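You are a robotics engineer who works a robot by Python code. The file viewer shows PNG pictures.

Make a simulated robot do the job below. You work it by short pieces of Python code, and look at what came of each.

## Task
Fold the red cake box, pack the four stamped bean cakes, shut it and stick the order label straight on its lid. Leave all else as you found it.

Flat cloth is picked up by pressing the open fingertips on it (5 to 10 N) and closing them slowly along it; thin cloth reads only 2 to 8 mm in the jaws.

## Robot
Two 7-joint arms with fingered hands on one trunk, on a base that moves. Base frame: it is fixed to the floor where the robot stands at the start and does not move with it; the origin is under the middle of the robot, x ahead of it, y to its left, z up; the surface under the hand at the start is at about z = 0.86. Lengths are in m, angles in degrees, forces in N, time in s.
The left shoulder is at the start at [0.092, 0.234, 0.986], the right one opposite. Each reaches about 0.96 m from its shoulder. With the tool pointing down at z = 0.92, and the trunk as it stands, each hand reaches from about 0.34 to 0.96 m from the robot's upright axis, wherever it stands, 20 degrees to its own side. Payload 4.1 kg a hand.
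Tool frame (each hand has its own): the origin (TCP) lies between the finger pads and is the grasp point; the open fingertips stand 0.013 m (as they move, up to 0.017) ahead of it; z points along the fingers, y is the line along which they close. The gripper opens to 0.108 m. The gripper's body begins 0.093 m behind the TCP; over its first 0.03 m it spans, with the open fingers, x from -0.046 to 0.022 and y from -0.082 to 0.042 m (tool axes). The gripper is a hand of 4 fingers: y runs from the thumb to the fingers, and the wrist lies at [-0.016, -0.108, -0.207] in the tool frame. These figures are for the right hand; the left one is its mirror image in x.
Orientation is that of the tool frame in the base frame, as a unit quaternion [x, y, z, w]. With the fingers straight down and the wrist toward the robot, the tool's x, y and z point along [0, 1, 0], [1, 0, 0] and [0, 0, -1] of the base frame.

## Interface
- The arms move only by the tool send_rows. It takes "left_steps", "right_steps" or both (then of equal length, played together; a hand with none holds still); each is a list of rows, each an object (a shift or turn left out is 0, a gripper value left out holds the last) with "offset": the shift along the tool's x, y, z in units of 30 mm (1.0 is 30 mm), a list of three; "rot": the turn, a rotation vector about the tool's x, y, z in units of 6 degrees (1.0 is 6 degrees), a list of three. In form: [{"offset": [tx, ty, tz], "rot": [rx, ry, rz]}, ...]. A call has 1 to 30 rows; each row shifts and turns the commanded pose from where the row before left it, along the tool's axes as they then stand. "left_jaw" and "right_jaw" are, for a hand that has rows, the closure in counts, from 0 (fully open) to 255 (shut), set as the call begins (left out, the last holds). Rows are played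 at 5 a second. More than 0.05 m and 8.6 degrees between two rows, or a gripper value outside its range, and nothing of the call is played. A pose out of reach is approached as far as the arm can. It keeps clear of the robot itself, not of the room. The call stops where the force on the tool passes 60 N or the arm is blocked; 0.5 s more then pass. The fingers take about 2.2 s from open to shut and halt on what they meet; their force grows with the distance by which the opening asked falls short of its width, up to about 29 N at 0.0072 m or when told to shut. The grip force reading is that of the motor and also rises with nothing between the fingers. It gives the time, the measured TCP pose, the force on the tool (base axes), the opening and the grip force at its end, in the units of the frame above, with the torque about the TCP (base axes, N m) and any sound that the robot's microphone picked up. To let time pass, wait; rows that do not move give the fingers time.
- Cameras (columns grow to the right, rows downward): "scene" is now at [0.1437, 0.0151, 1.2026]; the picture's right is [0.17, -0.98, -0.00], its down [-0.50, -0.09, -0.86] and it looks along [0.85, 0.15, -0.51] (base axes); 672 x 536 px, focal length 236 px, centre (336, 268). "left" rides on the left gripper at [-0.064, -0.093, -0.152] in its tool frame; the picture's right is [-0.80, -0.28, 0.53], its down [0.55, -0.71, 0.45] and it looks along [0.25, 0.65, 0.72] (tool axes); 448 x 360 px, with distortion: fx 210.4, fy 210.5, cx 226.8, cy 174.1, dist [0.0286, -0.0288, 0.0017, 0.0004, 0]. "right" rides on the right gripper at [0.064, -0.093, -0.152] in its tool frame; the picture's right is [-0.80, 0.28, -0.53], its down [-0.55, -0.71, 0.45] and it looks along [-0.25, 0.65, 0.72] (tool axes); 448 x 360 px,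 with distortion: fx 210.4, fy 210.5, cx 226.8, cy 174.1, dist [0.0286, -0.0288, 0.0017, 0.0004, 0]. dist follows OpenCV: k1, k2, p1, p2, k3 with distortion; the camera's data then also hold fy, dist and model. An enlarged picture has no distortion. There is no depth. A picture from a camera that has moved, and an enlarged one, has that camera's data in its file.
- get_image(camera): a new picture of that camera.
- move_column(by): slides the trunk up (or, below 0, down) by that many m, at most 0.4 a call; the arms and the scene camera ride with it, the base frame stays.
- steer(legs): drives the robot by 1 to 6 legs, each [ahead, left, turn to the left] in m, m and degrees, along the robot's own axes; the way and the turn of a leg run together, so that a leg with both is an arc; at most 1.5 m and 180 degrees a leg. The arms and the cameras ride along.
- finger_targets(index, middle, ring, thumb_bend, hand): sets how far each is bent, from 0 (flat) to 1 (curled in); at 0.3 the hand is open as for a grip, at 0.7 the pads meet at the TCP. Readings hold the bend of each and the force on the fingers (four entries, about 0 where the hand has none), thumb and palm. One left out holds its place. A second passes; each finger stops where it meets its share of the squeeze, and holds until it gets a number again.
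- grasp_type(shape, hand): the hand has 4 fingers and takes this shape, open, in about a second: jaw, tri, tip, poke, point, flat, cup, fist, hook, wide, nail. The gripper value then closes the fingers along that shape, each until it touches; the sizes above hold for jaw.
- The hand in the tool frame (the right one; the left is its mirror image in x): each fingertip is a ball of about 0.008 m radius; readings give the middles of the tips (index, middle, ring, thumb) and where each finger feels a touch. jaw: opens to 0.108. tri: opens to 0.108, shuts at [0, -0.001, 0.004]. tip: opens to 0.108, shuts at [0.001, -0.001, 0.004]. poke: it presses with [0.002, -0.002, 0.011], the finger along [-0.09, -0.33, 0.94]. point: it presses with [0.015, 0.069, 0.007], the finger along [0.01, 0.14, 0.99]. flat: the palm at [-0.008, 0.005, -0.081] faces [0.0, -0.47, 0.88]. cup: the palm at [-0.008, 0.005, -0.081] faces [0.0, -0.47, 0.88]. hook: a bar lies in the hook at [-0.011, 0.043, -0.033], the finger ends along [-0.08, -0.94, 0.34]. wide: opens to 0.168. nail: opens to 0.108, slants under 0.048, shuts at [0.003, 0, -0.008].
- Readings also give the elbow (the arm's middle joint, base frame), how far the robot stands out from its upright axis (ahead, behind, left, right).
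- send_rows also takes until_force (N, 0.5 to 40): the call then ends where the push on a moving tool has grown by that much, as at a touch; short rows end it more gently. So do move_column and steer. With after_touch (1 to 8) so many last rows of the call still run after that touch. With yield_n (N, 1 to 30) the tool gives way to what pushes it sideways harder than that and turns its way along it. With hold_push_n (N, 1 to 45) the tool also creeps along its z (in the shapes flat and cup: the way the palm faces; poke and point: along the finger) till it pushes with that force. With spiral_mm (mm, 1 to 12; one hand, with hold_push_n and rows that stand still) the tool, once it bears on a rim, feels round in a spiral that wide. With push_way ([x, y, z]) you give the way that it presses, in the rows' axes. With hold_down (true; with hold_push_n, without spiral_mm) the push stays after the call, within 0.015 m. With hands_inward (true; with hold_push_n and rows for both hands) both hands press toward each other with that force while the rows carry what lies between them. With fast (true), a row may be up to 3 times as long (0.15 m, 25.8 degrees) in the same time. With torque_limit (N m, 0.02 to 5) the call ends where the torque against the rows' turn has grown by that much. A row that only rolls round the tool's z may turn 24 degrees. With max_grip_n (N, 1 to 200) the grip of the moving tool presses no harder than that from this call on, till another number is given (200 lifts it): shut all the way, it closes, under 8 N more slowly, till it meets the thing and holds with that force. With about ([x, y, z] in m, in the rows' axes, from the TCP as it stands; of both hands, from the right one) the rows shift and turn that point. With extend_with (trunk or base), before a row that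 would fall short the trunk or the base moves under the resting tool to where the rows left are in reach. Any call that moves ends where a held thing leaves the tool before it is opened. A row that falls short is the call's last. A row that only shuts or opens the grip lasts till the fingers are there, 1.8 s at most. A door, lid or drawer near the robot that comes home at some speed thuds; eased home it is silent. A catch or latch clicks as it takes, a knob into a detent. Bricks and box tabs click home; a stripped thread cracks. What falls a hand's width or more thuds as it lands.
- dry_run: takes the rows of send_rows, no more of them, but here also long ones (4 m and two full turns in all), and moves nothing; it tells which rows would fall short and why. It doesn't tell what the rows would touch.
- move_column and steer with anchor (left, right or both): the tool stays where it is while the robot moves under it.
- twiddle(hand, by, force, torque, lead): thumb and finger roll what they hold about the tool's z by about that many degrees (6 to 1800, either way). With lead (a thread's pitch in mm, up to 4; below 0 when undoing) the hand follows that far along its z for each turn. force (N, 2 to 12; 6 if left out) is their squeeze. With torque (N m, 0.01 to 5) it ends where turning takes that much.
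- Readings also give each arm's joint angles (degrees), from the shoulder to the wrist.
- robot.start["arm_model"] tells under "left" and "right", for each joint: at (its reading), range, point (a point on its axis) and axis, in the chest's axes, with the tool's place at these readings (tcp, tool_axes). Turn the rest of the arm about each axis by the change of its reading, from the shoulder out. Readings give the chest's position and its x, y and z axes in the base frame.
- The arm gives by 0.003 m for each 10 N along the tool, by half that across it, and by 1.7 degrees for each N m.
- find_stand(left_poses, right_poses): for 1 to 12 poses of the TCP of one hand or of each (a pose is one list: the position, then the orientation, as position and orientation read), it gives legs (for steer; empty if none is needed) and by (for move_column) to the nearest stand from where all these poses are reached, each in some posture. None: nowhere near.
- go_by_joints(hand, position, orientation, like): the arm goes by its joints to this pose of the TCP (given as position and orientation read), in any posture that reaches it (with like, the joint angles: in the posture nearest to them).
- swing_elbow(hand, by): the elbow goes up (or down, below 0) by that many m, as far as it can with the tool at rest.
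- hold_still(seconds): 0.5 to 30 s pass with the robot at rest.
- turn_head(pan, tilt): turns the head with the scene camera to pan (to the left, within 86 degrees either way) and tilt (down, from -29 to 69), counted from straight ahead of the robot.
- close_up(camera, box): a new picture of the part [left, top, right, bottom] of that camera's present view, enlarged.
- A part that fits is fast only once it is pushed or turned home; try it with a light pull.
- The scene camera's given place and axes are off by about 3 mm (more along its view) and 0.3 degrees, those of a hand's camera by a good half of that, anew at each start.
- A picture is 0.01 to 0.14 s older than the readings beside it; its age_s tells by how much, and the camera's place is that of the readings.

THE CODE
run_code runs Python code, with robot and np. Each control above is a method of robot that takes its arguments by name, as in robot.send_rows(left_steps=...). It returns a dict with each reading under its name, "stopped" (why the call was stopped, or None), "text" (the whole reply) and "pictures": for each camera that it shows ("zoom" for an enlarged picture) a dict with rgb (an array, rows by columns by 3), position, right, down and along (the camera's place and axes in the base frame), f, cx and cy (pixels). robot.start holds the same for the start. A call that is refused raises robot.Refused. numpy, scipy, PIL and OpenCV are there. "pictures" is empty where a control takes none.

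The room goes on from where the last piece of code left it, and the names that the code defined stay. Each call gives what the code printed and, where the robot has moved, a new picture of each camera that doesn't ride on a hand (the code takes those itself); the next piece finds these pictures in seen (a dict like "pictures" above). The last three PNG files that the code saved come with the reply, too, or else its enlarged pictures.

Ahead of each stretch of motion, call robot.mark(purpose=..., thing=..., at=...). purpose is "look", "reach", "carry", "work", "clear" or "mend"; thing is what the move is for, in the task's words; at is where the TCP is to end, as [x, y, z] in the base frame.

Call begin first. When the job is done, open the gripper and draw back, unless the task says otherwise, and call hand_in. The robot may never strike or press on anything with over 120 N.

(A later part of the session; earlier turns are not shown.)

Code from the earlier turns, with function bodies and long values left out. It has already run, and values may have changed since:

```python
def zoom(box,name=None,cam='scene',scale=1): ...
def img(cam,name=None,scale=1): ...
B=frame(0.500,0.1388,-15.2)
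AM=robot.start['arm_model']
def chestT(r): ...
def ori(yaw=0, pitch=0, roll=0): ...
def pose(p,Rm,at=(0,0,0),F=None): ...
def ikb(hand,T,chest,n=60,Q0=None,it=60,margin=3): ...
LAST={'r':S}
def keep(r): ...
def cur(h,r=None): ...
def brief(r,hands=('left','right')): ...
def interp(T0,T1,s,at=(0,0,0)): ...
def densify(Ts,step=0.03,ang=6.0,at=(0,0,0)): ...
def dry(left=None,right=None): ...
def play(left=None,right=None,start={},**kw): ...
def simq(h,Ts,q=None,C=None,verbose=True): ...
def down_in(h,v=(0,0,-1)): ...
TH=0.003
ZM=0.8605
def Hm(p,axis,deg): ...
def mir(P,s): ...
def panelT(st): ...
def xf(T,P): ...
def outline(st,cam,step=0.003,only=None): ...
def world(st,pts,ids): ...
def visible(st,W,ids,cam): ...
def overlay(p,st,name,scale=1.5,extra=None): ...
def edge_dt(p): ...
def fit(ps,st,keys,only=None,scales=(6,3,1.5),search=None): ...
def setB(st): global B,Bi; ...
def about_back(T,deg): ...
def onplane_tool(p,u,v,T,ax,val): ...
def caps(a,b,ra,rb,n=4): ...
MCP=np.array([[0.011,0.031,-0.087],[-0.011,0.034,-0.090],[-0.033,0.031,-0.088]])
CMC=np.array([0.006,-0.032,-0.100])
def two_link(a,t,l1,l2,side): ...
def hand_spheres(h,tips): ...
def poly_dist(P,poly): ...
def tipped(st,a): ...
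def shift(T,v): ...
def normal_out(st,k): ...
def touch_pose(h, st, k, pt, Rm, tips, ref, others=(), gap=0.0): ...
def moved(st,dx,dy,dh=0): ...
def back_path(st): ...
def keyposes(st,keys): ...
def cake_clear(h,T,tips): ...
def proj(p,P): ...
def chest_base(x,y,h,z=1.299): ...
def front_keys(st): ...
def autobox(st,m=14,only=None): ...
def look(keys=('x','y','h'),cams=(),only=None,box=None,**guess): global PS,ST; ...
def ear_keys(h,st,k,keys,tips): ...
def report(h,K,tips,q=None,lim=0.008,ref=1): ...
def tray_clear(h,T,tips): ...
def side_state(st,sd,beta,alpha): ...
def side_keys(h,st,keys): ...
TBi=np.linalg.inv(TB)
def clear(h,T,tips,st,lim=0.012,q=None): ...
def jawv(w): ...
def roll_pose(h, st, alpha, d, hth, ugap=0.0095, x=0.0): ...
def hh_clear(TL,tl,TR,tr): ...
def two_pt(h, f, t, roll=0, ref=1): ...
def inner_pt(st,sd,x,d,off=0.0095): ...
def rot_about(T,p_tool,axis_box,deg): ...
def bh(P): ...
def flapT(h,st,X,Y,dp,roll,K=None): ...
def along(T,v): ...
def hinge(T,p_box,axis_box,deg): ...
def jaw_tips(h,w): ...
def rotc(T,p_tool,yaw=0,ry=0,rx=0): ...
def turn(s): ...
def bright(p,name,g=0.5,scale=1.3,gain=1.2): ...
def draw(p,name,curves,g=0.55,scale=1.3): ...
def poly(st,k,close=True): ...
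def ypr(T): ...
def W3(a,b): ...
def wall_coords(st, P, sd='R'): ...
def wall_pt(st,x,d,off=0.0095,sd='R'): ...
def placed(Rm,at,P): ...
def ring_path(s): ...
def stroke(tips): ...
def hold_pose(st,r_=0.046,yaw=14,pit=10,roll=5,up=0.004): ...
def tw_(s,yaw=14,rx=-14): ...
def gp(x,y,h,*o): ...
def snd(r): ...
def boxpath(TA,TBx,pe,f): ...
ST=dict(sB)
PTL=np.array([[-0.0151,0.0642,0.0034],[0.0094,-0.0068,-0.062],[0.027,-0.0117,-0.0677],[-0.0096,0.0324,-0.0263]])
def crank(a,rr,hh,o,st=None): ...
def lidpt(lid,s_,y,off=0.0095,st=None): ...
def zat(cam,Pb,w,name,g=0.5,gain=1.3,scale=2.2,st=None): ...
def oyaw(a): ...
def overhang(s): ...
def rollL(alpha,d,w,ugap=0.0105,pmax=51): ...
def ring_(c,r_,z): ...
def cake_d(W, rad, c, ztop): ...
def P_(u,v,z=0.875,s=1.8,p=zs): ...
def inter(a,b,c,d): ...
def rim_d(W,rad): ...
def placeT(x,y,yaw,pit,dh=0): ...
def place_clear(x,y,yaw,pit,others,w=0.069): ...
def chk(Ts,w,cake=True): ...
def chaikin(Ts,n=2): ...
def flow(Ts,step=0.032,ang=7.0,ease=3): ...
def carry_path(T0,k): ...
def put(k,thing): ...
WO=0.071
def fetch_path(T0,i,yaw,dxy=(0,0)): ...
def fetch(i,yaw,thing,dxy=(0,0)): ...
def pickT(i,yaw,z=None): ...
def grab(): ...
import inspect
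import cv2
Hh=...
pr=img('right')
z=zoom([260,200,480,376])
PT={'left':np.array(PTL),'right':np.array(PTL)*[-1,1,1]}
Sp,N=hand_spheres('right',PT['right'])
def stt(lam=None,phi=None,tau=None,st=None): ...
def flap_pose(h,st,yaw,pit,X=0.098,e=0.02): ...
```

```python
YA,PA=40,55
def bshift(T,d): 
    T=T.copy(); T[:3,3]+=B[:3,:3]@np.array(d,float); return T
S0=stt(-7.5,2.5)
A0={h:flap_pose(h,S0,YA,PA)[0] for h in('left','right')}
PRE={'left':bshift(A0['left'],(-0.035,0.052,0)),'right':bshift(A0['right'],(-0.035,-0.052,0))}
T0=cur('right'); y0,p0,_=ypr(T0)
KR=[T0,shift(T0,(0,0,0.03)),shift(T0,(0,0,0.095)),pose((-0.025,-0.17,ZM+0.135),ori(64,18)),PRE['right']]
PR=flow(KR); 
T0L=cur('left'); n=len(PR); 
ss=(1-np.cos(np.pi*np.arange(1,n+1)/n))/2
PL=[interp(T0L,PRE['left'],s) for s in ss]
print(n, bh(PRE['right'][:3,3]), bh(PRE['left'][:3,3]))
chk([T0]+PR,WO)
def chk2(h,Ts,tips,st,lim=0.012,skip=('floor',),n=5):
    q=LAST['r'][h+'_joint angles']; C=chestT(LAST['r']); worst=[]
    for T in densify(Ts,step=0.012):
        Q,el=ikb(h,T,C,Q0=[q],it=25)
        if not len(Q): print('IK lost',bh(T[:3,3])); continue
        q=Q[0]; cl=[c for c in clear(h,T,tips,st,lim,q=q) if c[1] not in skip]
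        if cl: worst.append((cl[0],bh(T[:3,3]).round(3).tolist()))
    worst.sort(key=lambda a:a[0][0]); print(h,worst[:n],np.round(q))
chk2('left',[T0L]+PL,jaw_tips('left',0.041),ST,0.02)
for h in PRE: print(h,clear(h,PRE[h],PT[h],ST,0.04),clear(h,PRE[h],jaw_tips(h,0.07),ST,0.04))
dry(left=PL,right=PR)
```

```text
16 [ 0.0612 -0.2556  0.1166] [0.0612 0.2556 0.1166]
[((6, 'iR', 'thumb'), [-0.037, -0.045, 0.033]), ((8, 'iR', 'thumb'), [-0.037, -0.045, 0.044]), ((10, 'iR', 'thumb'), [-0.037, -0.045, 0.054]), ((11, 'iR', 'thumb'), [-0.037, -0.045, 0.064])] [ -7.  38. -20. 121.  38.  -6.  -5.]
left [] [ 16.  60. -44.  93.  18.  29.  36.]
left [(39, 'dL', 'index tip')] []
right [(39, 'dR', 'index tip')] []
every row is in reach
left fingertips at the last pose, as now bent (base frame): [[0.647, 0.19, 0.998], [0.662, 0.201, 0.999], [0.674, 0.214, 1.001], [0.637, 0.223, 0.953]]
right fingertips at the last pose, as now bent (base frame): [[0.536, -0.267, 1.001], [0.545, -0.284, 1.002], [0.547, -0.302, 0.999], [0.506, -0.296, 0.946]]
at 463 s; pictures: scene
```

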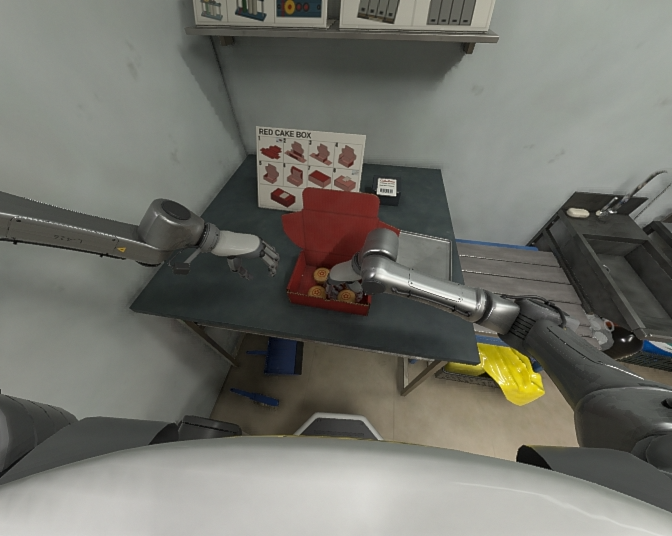

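```python
robot.mark(purpose='reach',thing='dust flaps of the red cake box',at=PRE['right'][:3,3].tolist())
r=play(left=[T0L]+PL,right=[T0]+PR,right_jaw=jawv(WO))
brief(r)
if not r['stopped']:
    for h in('right','left'): r=keep(robot.grasp_type(shape='point',hand=h))
    brief(r); print(r['left_fingertips'],r['right_fingertips'])
look(keys=('x','y','h','K','lid','dL','dR','tuck','F'),cams=('left','right')); print(ST)
```

```text
t 468.8 stopped: None
left tcp(box) [0.0608 0.2554 0.9776] F(box) [0.1 0.2 0. ] w 0.0408 ff [0.1, 0.0, 0.0, 0.0, 0.0, 0.1] q [ 15.  60. -43.  94.  18.  29.  36.] elb [-0.43  0.46  1.1 ]
   tips(box) [[0.0695, 0.2363, 0.9977], [0.0813, 0.2494, 0.9982], [0.0904, 0.2657, 1.0012], [0.0509, 0.2657, 0.953]]
right tcp(box) [ 0.059 -0.256  0.978] F(box) [-0.3 -0.6  1. ] w 0.0696 ff [0.0, 0.0, 0.0, 0.0, 0.0, 0.0] q [ -7.  38. -20. 122.  36.  -6.  -4.] elb [-0.42 -0.56  0.99]
   tips(box) [[0.075, -0.2315, 1.0106], [0.0863, -0.2446, 1.0109], [0.0971, -0.2597, 1.0135], [0.0454, -0.2747, 0.9409]]
   > left joints allow a turn about the tool's z of: [250.0, -160.0]
   > right joints allow a turn about the tool's z of: [40.0, -170.0]
t 472.0 stopped: None
left tcp(box) [0.0608 0.2555 0.9776] F(box) [-0.2 -0.  -0.6] w 0.0001 ff [0.1, 0.0, 0.0, 0.1, 0.0, 0.0] q [ 15.  60. -43.  94.  18.  29.  36.] elb [-0.43  0.46  1.11]
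   tips(box) [[0.0814, 0.2183, 1.0336], [0.0291, 0.2959, 1.0021], [0.0321, 0.3144, 1.0057], [0.052, 0.2486, 1.0224]]
right tcp(box) [ 0.0589 -0.2558  0.978 ] F(box) [-0.4 -0.9 -0.3] w 0.1038 ff [0.0, 0.0, 0.1, 0.0, 0.1, 0.1] q [ -7.  38. -20. 122.  36.  -6.  -4.] elb [-0.42 -0.56  0.99]
   tips(box) [[0.079, -0.2201, 1.0321], [0.0237, -0.2973, 1.0066], [0.0291, -0.3153, 1.0074], [0.048, -0.2501, 1.0227]]
[[-0.0152, 0.0686, 0.0001], [0.0108, -0.0089, -0.0552], [0.027, -0.0115, -0.065], [-0.0108, 0.0353, -0.0278]] [[0.0145, 0.0663, 0.0002], [-0.0093, -0.0075, -0.0603], [-0.0266, -0.0111, -0.0668], [0.0113, 0.0339, -0.0296]]
fit {'x': 0.5211, 'y': -0.0217, 'h': -13.8, 'K': 82.5, 'lid': 0.2, 'dL': 3.0, 'dR': 0.0, 'tuck': 0.0, 'F': 88.2} inl 0.74
{'x': 0.5211445959941621, 'y': -0.021659418129834133, 'h': -13.78398355556361, 'z': 0.8605, 'rx': 0, 'ry': 0, 'F': 88.15005645587999, 'K': 82.48039728791208, 'lid': 0.2224128411469033, 'tuck': 0.009506694031865454, 'eFL': 90, 'eKL': 90, 'dL': 2.998995943161411, 'oL': 90, 'sL': 88, 'iL': 92, 'eFR': 90, 'eKR': 90, 'dR': 0.04753273567260419, 'oR': 90, 'sR': 88, 'iR': 92}
at 472 s; pictures: scene, a.png, b.png, c.png
```

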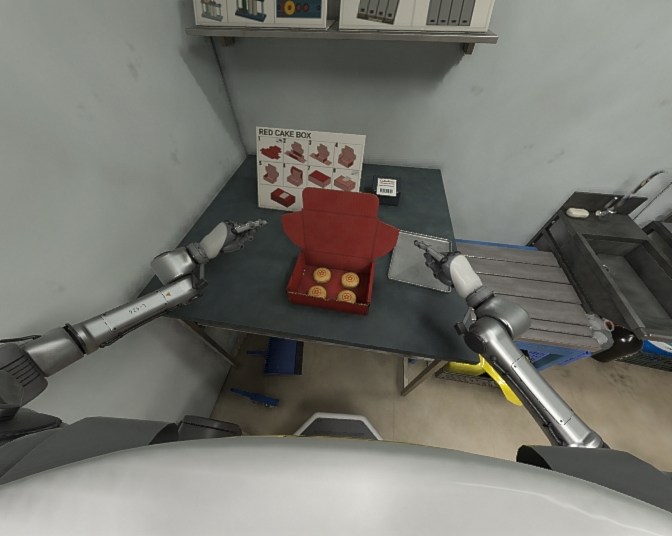

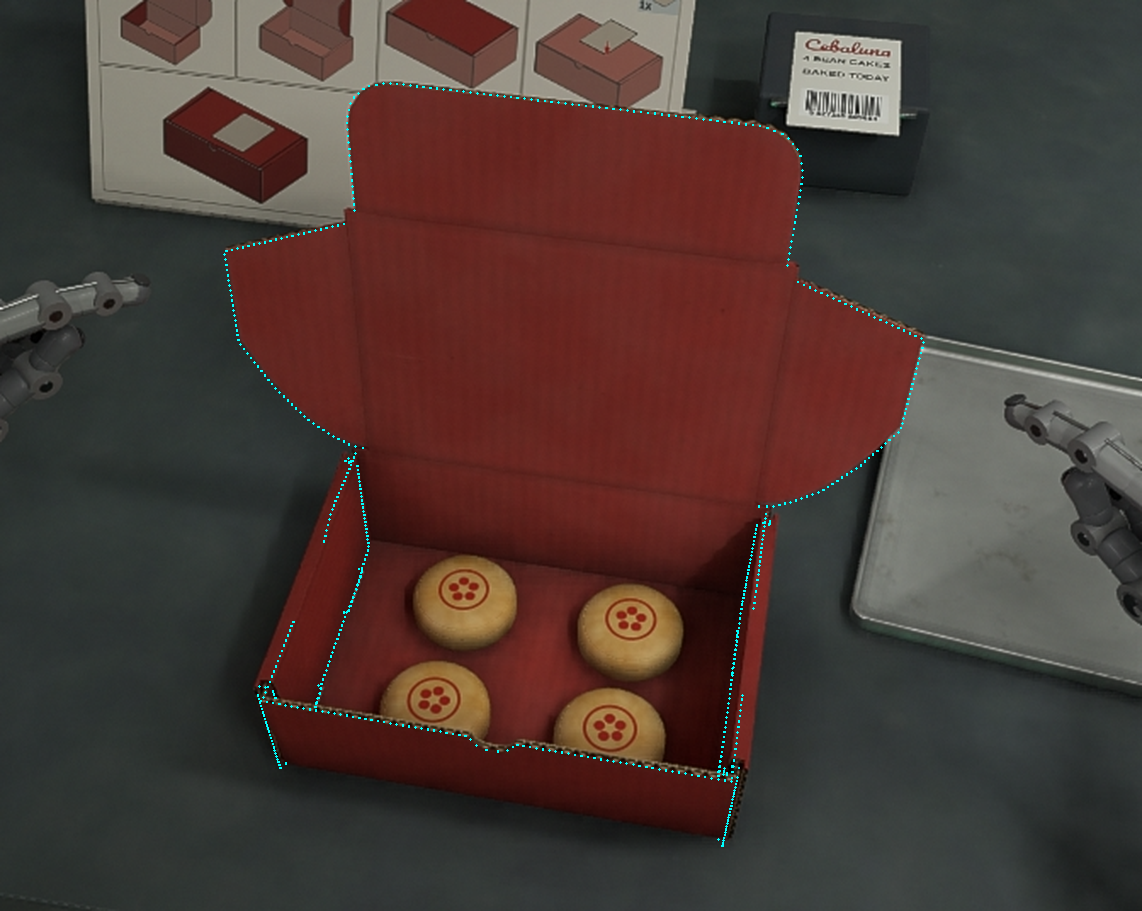

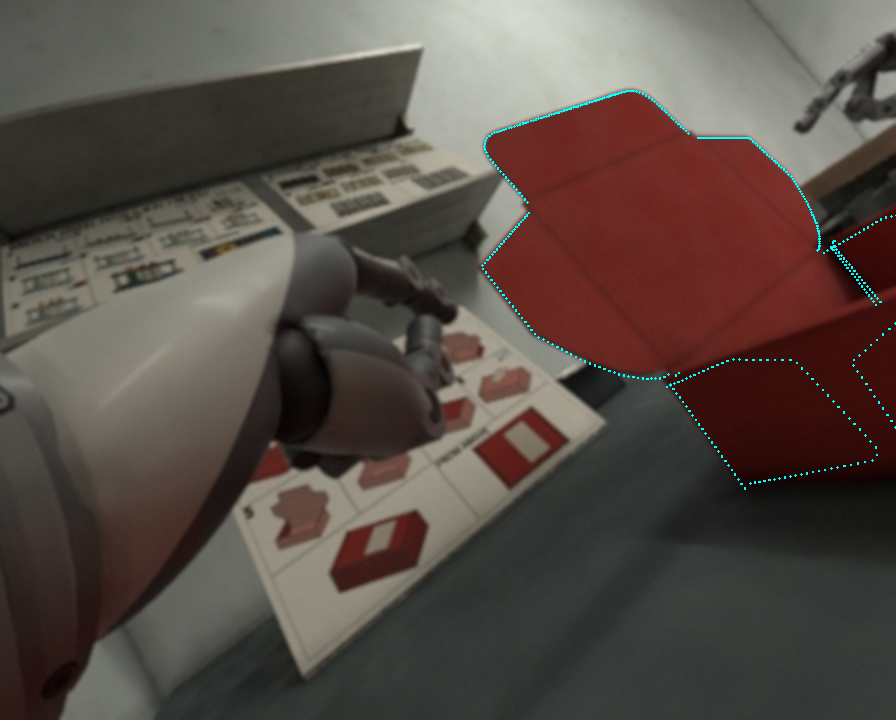

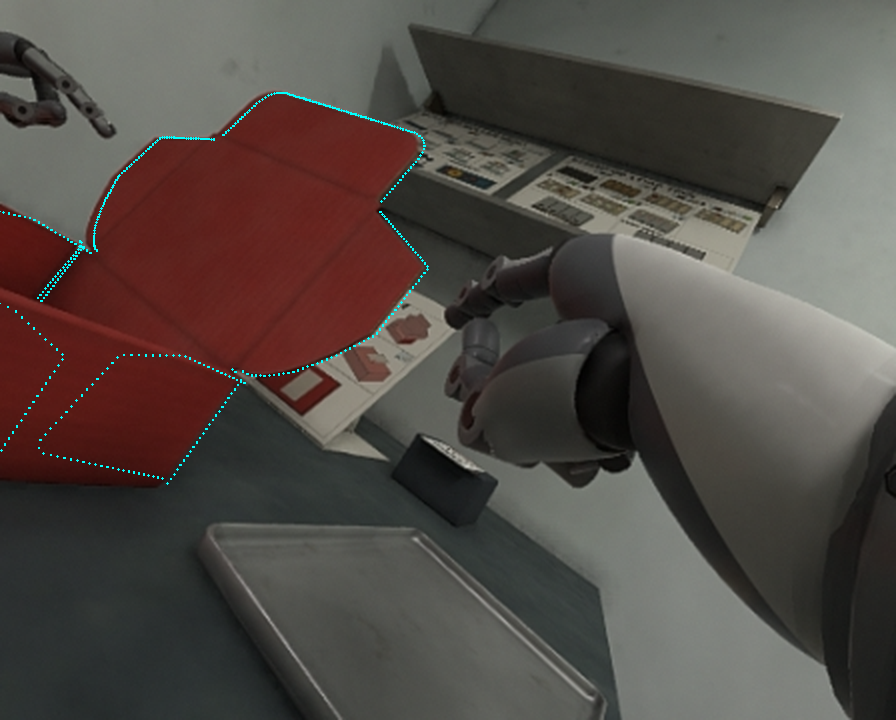

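```python
zd2=zoom([188,205,258,270],cam='right'); bright(zd2,'a.png',scale=2.4,g=0.6,gain=1.2)
zd3=zoom([362,168,412,210]); bright(zd3,'b.png',scale=1.5,g=0.6,gain=1.1)
r=LAST['r']; PT={h:np.array(r[h+'_fingertips']) for h in('left','right')}
SA=[(-7.3,2),(-7,12),(-6.5,24),(-5.5,36),(-4.5,48),(-3,60),(-1.5,72),(0,84),(2,95)]
PA_={}
for h in PT:
    PA_[h]=[flap_pose(h,stt(l,f),YA,PA)[0] for l,f in SA]
    print(h,[bh(xf(T,PT[h][0])).round(3).tolist() for T in PA_[h]])
    sy=1 if h=='left' else -1
    ap=flow([cur(h),bshift(PA_[h][0],(0.006,sy*0.03,0)),bshift(PA_[h][0],(0.004,sy*0.004,0))],step=0.02,ease=2)
    chk2(h,[cur(h)]+ap,PT[h],ST); print(len(ap))
```

```text
left [[0.118, 0.167, 0.167], [0.106, 0.165, 0.169], [0.093, 0.161, 0.17], [0.08, 0.154, 0.172], [0.068, 0.145, 0.172], [0.06, 0.137, 0.172], [0.053, 0.129, 0.171], [0.048, 0.121, 0.17], [0.045, 0.114, 0.169]]
left [((7, 'dL', 'index'), [0.102, 0.208, 0.111])] [ 21.  53. -46.  90.  17.  25.  36.]
5
right [[0.118, -0.167, 0.167], [0.107, -0.165, 0.169], [0.093, -0.161, 0.17], [0.08, -0.154, 0.172], [0.068, -0.145, 0.172], [0.06, -0.137, 0.172], [0.053, -0.129, 0.171], [0.048, -0.121, 0.17], [0.045, -0.114, 0.169]]
right [((4, 'dR', 'index'), [0.102, -0.206, 0.113]), ((12, 'dR', 'index'), [0.103, -0.215, 0.113])] [  0.  30. -21. 116.  34. -11.  -5.]
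5
at 472 s; pictures: a.png, b.png
```

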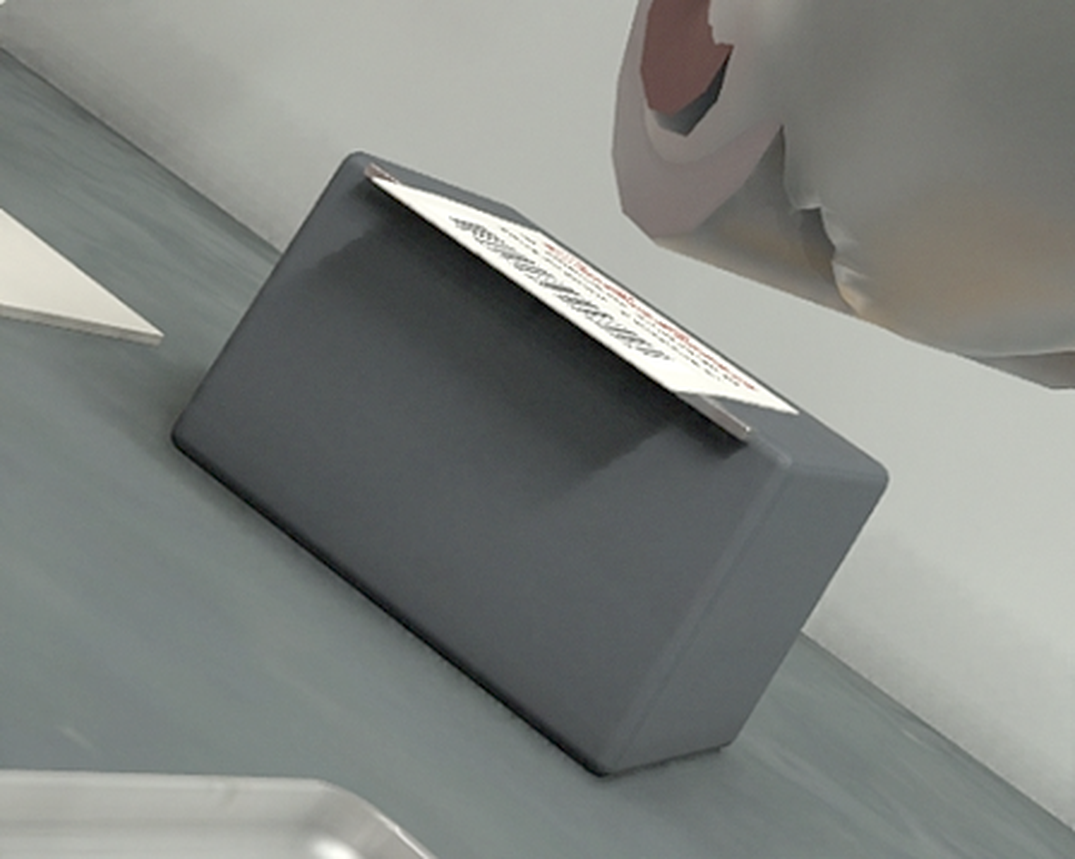

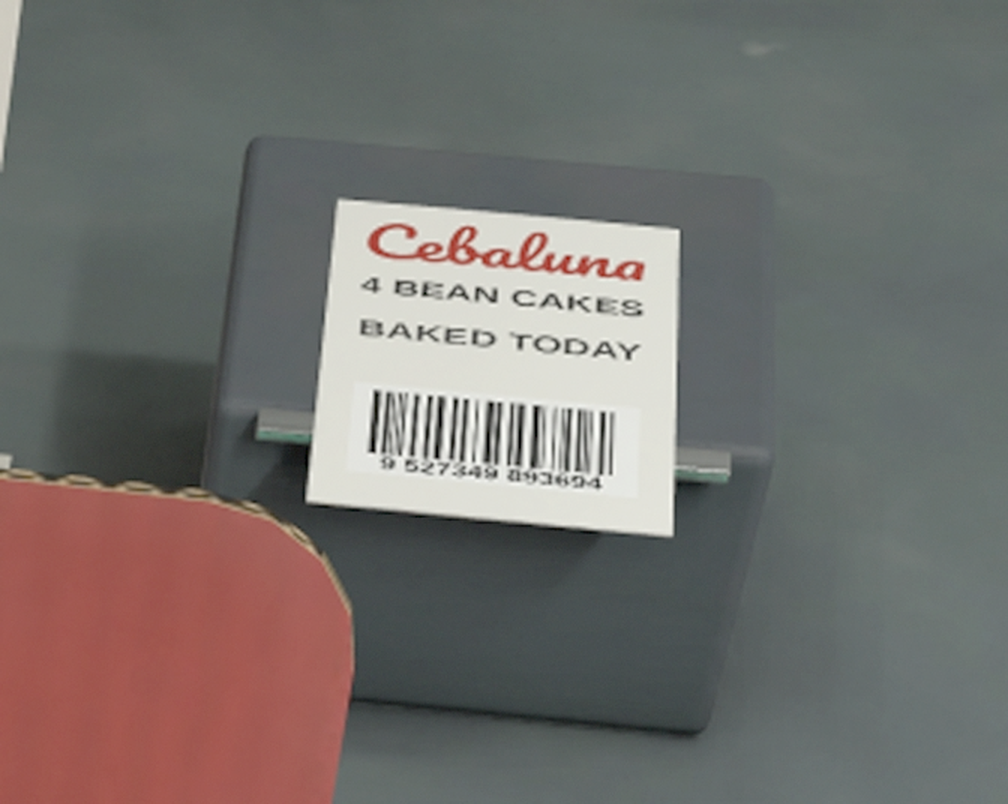

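```python
AP={}
for h in PT:
    sy=1 if h=='left' else -1
    AP[h]=flow([cur(h),bshift(PA_[h][0],(0.006,sy*0.03,0)),bshift(PA_[h][0],(0.004,sy*0.004,0))],step=0.02,ease=2)+densify(PA_[h][:6],step=0.008)
robot.mark(purpose='work',thing='dust flaps of the red cake box',at=PA_['right'][5][:3,3].tolist())
r=play(left=AP['left'],right=AP['right']); brief(r); print(snd(r))
look(keys=('x','y','h','lid','dL','dR','tuck'),cams=('left','right'),dL=60,dR=60,lid=4); print(ST)
```

```text
t 475.7 stopped: None
left tcp(box) [0.0393 0.1736 0.9763] F(box) [-0.   1.   0.4] w 0.1038 ff [0.7, 0.0, 0.0, 0.0, 0.0, 0.0] q [ 10.  53. -40. 104.  14.  17.  33.] elb [-0.45  0.44  1.06]
   tips(box) [[0.0589, 0.137, 1.0314], [0.005, 0.2168, 1.0043], [0.0096, 0.2341, 1.0069], [0.0289, 0.1676, 1.0203]]
right tcp(box) [ 0.0404 -0.1731  0.9777] F(box) [ 0.8 -1.6  0.7] w 0.0 ff [1.0, 0.0, 0.0, 0.0, 0.0, 0.1] q [ -7.  23. -23. 125.  25. -16.  -6.] elb [-0.43 -0.48  0.94]
   tips(box) [[0.0601, -0.1356, 1.033], [0.0053, -0.2147, 1.0063], [0.0107, -0.2327, 1.0071], [0.0294, -0.1674, 1.0224]]
   > left_touch: [[-0.0209, 0.0372, -0.0745], -, -, -]
   > right_touch: [[0.0223, 0.0587, -0.0415], -, -, -]
   > left joints allow a turn about the tool's z of: [250.0, -110.0]
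   > right joints allow a turn about the tool's z of: [30.0, -150.0]
[]
fit {'x': 0.5221, 'y': -0.0244, 'h': -14.4, 'lid': -7.3, 'dL': 42.5, 'dR': 64.2, 'tuck': 11.0} inl 0.17
{'x': 0.5221193945104661, 'y': -0.024362847266533223, 'h': -14.441821326247766, 'z': 0.8605, 'rx': 0, 'ry': 0, 'F': 88.15005645587999, 'K': 82.48039728791208, 'lid': -7.2557760876136355, 'tuck': 11.049499437702977, 'eFL': 90, 'eKL': 90, 'dL': 42.51204188239564, 'oL': 90, 'sL': 88, 'iL': 92, 'eFR': 90, 'eKR': 90, 'dR': 64.20368311713067, 'oR': 90, 'sR': 88, 'iR': 92}
at 476 s; pictures: scene, a.png, b.png, c.png
```

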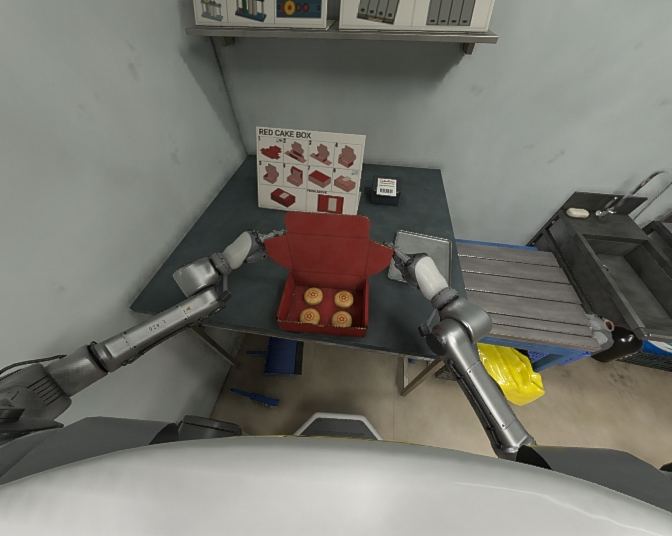

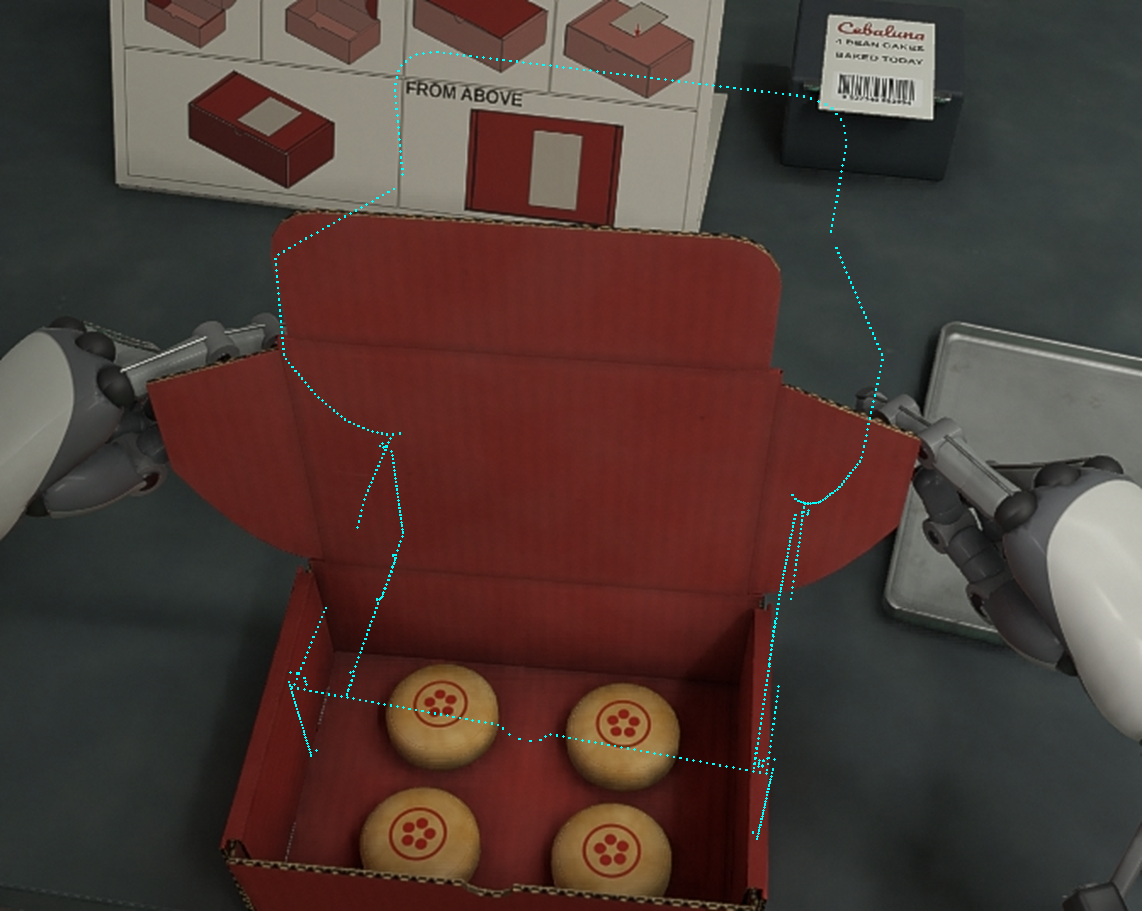

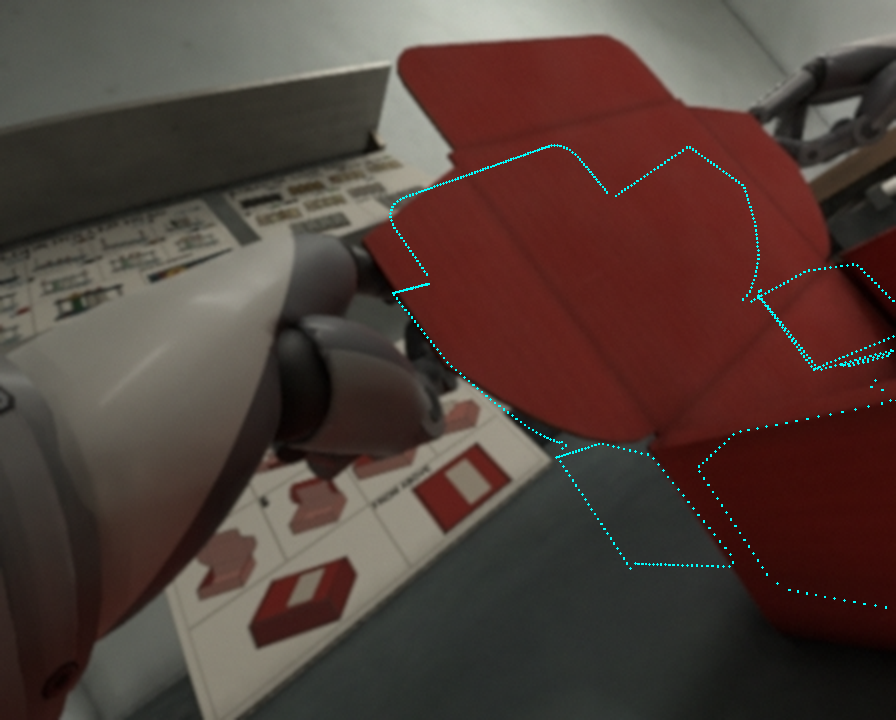

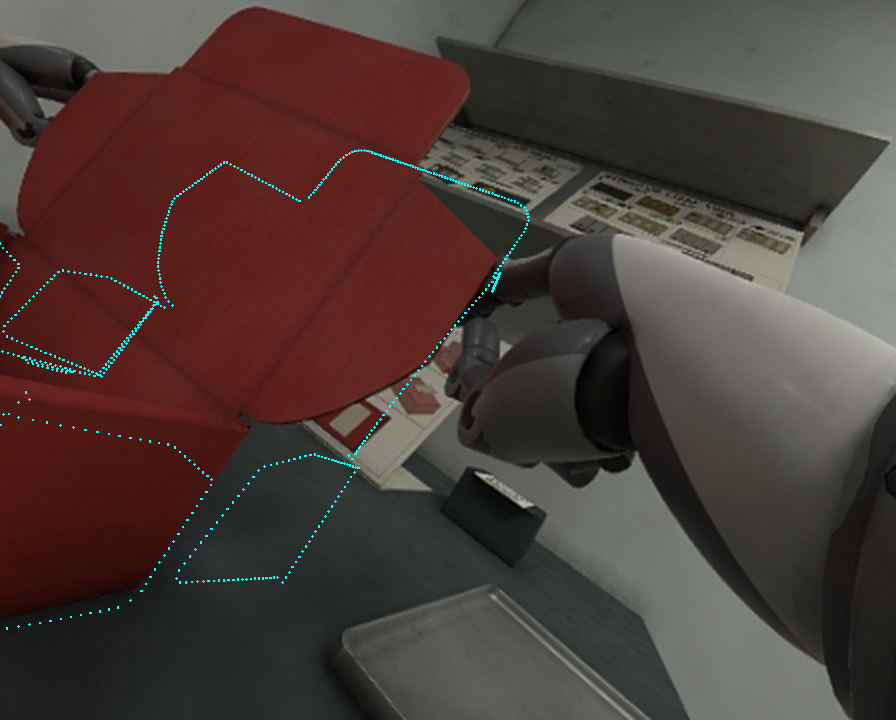

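```python
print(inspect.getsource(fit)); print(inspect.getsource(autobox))
p=img('scene')
ST.update(lid=0.2,tuck=0)
look(keys=('x','y','h'),cams=('left','right'),box=[250,200,420,345],x=0.452,y=0.004,h=-11,dL=10,dR=10)
look(keys=('x','y','h','lid','dL','dR','K'),cams=('left','right'),box=[250,200,420,345]); print(ST)
print(xf(TBi,xf(B,np.array([[-0.077,0.118,ZM],[-0.077,-0.118,ZM]]))).round(3))
```

```text
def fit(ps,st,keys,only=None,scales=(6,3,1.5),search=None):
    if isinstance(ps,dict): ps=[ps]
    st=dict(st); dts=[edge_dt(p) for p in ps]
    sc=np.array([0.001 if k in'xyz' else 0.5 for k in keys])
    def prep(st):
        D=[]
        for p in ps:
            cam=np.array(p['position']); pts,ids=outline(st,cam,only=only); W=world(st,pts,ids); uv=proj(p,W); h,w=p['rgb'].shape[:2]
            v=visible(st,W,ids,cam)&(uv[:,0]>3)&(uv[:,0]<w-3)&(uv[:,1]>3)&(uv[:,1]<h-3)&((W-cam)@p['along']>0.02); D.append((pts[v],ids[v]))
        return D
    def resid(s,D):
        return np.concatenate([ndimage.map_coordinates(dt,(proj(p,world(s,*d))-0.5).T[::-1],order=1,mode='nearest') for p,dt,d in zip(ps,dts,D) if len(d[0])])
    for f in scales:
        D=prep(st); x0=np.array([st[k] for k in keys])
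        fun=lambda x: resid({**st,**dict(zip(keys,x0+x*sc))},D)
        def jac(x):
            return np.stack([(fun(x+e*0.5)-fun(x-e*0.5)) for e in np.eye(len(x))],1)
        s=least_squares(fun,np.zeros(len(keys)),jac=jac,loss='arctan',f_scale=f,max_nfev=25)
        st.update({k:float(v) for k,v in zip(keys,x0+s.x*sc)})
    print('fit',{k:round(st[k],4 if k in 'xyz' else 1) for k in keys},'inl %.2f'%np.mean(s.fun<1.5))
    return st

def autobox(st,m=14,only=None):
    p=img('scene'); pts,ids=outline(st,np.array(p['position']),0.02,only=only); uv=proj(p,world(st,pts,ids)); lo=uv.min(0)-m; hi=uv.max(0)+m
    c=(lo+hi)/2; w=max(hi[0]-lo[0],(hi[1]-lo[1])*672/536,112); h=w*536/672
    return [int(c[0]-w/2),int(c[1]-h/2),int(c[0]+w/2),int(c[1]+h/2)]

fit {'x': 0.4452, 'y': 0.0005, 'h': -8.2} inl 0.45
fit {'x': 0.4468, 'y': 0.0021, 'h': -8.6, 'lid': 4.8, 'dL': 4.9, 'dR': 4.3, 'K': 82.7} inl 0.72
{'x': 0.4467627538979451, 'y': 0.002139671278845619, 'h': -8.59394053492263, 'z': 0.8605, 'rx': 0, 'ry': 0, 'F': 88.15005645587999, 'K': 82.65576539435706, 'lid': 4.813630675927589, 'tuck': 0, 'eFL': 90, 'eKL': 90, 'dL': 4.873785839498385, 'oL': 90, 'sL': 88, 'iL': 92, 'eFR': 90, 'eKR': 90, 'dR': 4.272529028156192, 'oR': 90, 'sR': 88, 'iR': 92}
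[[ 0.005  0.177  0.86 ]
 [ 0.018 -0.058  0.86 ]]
at 476 s; pictures: a.png, b.png, c.png
```

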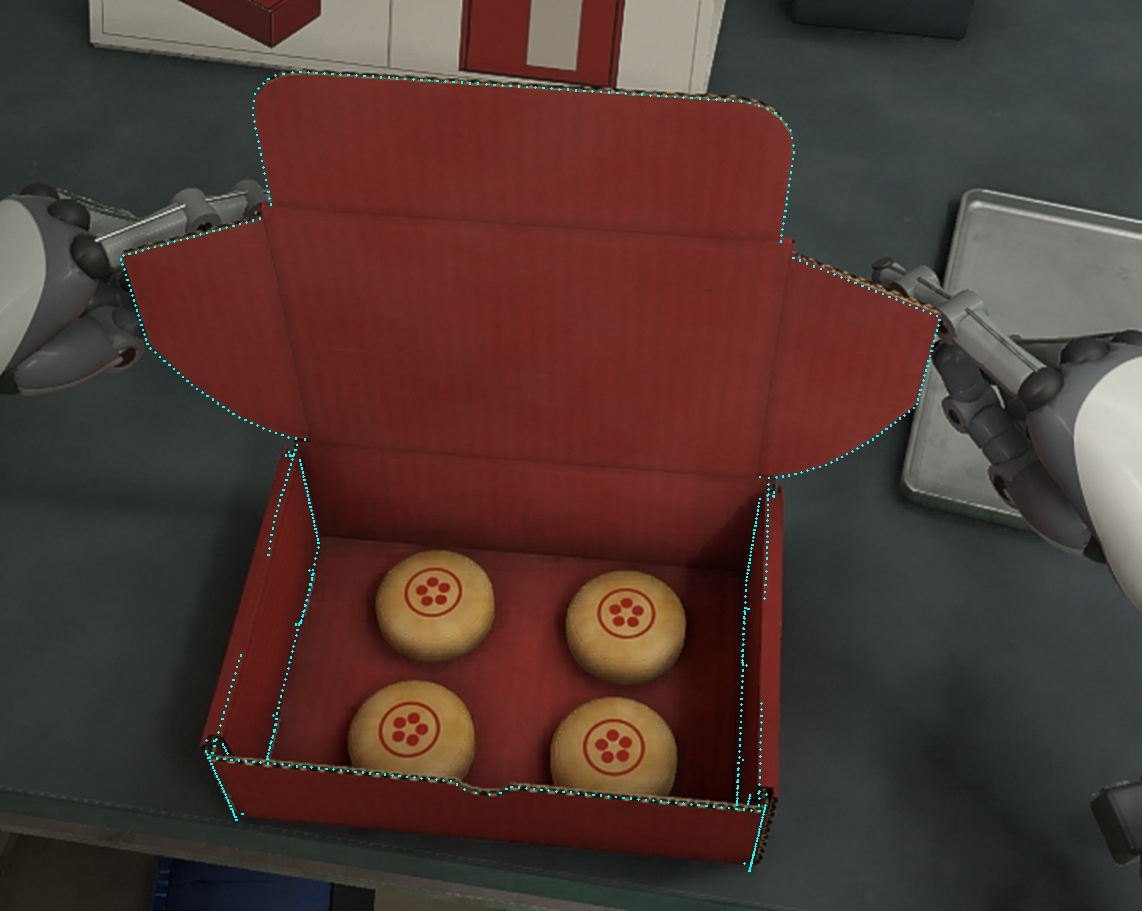

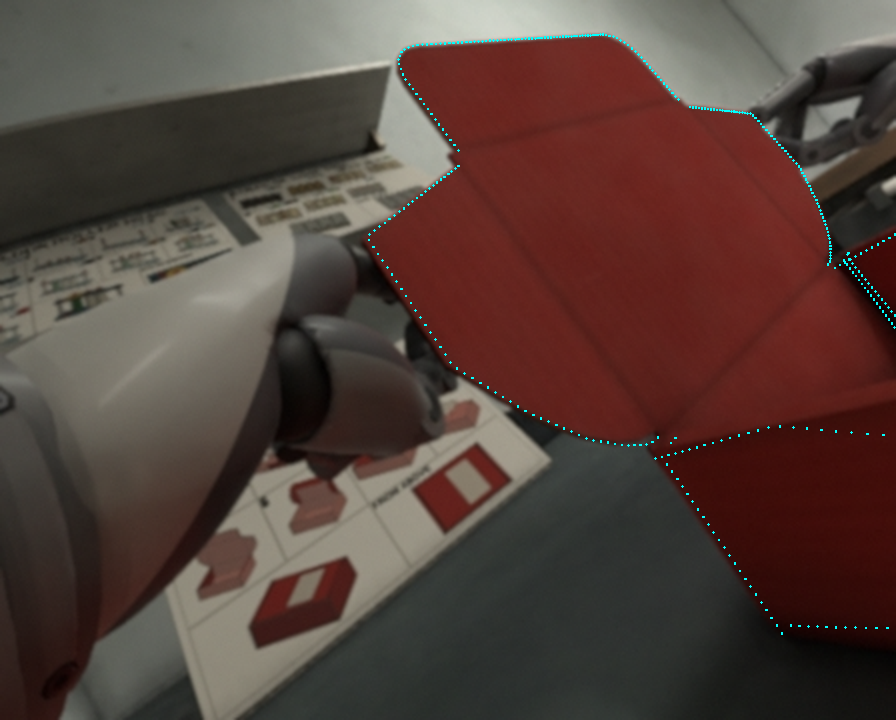

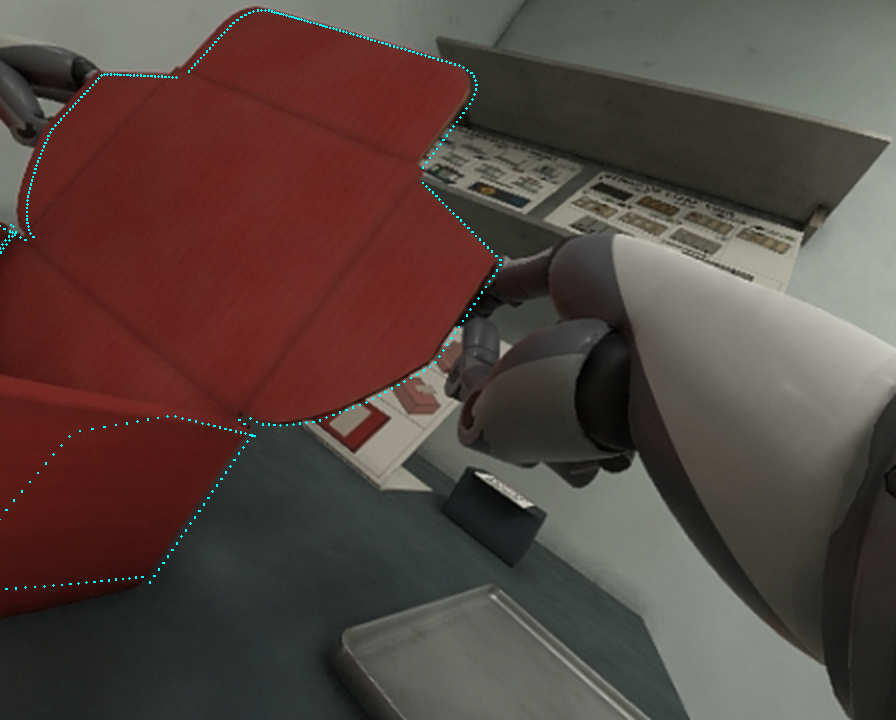

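```python
SY={'left':1,'right':-1}
def tipT(h,x,y,hh,yaw,pit,roll=0,ref=0,F=None): return pose((x,y,ZM+hh),ori(yaw,pit,roll),at=PT[h][ref],F=F)
def sync(Ks,step=0.028,ang=6.0,ease=3):
    out={h:flow(K,step=step,ang=ang,ease=ease) for h,K in Ks.items()}; n=max(len(v) for v in out.values())
    for h,K in Ks.items():
        f=1.0
        while len(out[h])<n: f*=0.97; out[h]=flow(K,step=step*f,ang=ang*f,ease=ease)
    return out
for h in PT: print(h,bh(xf(cur(h),PT[h][0])),np.round(ypr(cur(h)),1))
print(bh(xf(panelT(ST)['lid'],[0.15+0.075,0,0])))
Ks={}
for h in PT:
    sy=SY[h]; T0=cur(h); t0=bh(xf(T0,PT[h][0])); y0=ypr(T0)[0]
    Ks[h]=[T0,tipT(h,t0[0]-0.003,t0[1]+sy*0.016,t0[2],y0,PA),tipT(h,0.108,sy*0.2,0.168,y0,PA),tipT(h,0.06,sy*0.205,0.16,-sy*40,52),tipT(h,0.052,sy*0.112,0.15,-sy*36,50),tipT(h,0.072,sy*0.108,0.15,-sy*35,50)]
M1=sync(Ks)
for h in PT: chk2(h,M1[h],PT[h],ST,0.015); print(len(M1[h]))
PUSH={h:[tipT(h,0.072+0.1*s,SY[h]*0.108,0.15,-SY[h]*(35-12*s),50+4*s) for s in (1-np.cos(np.pi*np.arange(1,10)/9))/2] for h in PT}
dry(left=M1['left']+PUSH['left'],right=M1['right']+PUSH['right'])
for h in PT: simq(h,M1[h]+PUSH[h])
```

```text
left [0.149  0.1181 0.1718] [-45.3  54.9   0. ]
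right [ 0.1247 -0.1546  0.1713] [34.9 54.9 -0.1]
[ 0.0896 -0.      0.1473]
left [((6, 'dL', 'index'), [0.127, 0.174, 0.115]), ((8, 'dL', 'index tip'), [0.044, 0.146, 0.098]), ((9, 'dL', 'index'), [0.123, 0.182, 0.115]), ((12, 'dL', 'index'), [0.119, 0.19, 0.115]), ((14, 'dL', 'index'), [0.115, 0.197, 0.114])] [ -9.  44. -29. 122.   8.  -2.  24.]
11
right [((8, 'dR', 'index'), [0.098, -0.202, 0.117]), ((8, 'dR', 'index tip'), [0.045, -0.144, 0.099]), ((12, 'dR', 'index'), [0.096, -0.209, 0.116])] [-14.  15. -27. 130.  17. -24.  -8.]
11
every row is in reach
left fingertips at the last pose, as now bent (base frame): [[0.633, 0.083, 1.011], [0.567, 0.154, 0.984], [0.569, 0.172, 0.987], [0.598, 0.109, 1.0]]
right fingertips at the last pose, as now bent (base frame): [[0.601, -0.129, 1.013], [0.518, -0.176, 0.986], [0.514, -0.195, 0.987], [0.56, -0.144, 1.002]]
    [ 10.  54. -40. 104.  14.  18.  33.] [-0.33  0.47  1.07]
    [  4.  61. -37. 103.  15.  26.  34.] [-0.37  0.49  1.1 ]
    [-10.  57. -28. 117.  14.  14.  28.] [-0.45  0.48  1.08]
    [-10.  45. -29. 122.   9.  -1.  24.] [-0.45  0.42  1.02]
    [ -8.  42. -28. 121.   8.  -3.  23.] [-0.44  0.41  1.01]
    [ -5.  33. -25. 116.   6.  -6.  21.] [-0.42  0.36  0.97]
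    [ -2.  26. -23. 111.   3.  -8.  19.] [-0.39  0.32  0.95]
    [ -2.  25. -23. 111.   3.  -8.  19.] [-0.39  0.32  0.95]
    [ -7.  24. -22. 124.  26. -15.  -6.] [-0.39 -0.46  0.95]
    [-12.  34. -22. 127.  31.  -9.  -4.] [-0.42 -0.52  0.98]
    [-15.  29. -25. 132.  26. -16.  -6.] [-0.45 -0.49  0.97]
    [-15.  16. -27. 130.  17. -23.  -8.] [-0.45 -0.4   0.94]
    [-13.  13. -26. 128.  16. -24.  -8.] [-0.44 -0.39  0.93]
    [-10.   5. -23. 122.  12. -22. -10.] [-0.42 -0.33  0.92]
    [ -7.  -1. -20. 116.   8. -20. -11.] [-0.39 -0.29  0.92]
    [ -6.  -2. -20. 115.   8. -20. -11.] [-0.39 -0.29  0.92]
at 476 s; pictures: scene
```

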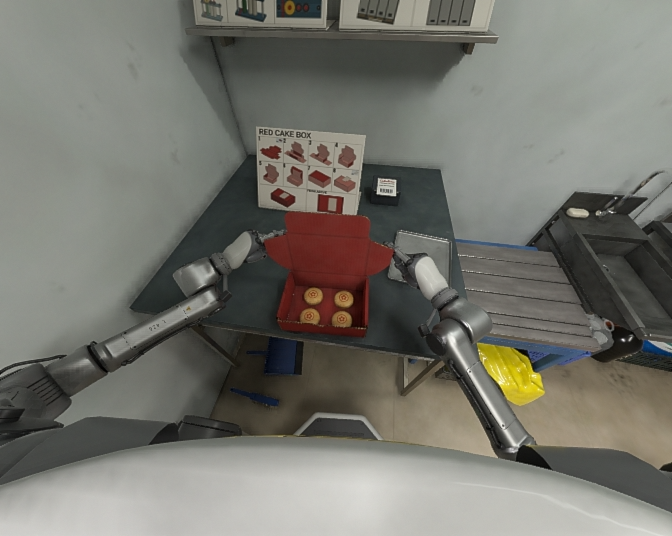

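```python
robot.mark(purpose='mend',thing='red cake box, back from the table edge',at=PUSH['right'][-1][:3,3].tolist())
r=play(left=M1['left']+PUSH['left'],right=M1['right']+PUSH['right']); brief(r); print(snd(r))
c=xf(B,[0.091,0,0])
look(keys=('x','y','h'),cams=('left','right'),x=c[0],y=c[1],lid=2,dL=2,dR=2)
look(keys=('x','y','h','lid','dL','dR','K'),cams=('left','right')); print(ST)
```

```text
t 480.2 stopped: None
left tcp(box) [0.1406 0.1365 0.9553] F(box) [ 0.  -0.9 -0.4] w 0.0 ff [0.0, 0.1, 0.1, 0.0, 0.0, 0.1] q [ -2.  25. -23. 111.   2.  -8.  20.] elb [-0.39  0.32  0.95]
   tips(box) [[0.1709, 0.1073, 1.01], [0.0954, 0.1675, 0.9839], [0.0947, 0.1854, 0.9865], [0.133, 0.1277, 0.9994]]
right tcp(box) [ 0.1415 -0.1349  0.9583] F(box) [-0.4 -0.4  0. ] w 0.1038 ff [0.5, 0.0, 0.0, 0.0, 0.1, 0.0] q [ -6.  -2. -20. 116.   7. -19. -10.] elb [-0.39 -0.29  0.92]
   tips(box) [[0.1722, -0.105, 1.0133], [0.096, -0.1643, 0.9874], [0.096, -0.1831, 0.9882], [0.1333, -0.1263, 1.0032]]
   > right_touch: [[0.0117, 0.0746, 0.0062], -, -, -]
   > left joints allow a turn about the tool's z of: [290.0, -40.0]
   > right joints allow a turn about the tool's z of: [0.0, -320.0]
[]
fit {'x': 0.5413, 'y': -0.0139, 'h': -7.8} inl 0.39
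fit {'x': 0.5259, 'y': -0.0101, 'h': -8.3, 'lid': -3.4, 'dL': 2.9, 'dR': 1.9, 'K': 82.3} inl 0.74
{'x': 0.5258793574971959, 'y': -0.010141433031958512, 'h': -8.251488707665764, 'z': 0.8605, 'rx': 0, 'ry': 0, 'F': 88.15005645587999, 'K': 82.34586668208834, 'lid': -3.3711398490048174, 'tuck': 0, 'eFL': 90, 'eKL': 90, 'dL': 2.9437251899721613, 'oL': 90, 'sL': 88, 'iL': 92, 'eFR': 90, 'eKR': 90, 'dR': 1.9125306080219655, 'oR': 90, 'sR': 88, 'iR': 92}
at 480 s; pictures: scene, a.png, b.png, c.png
```

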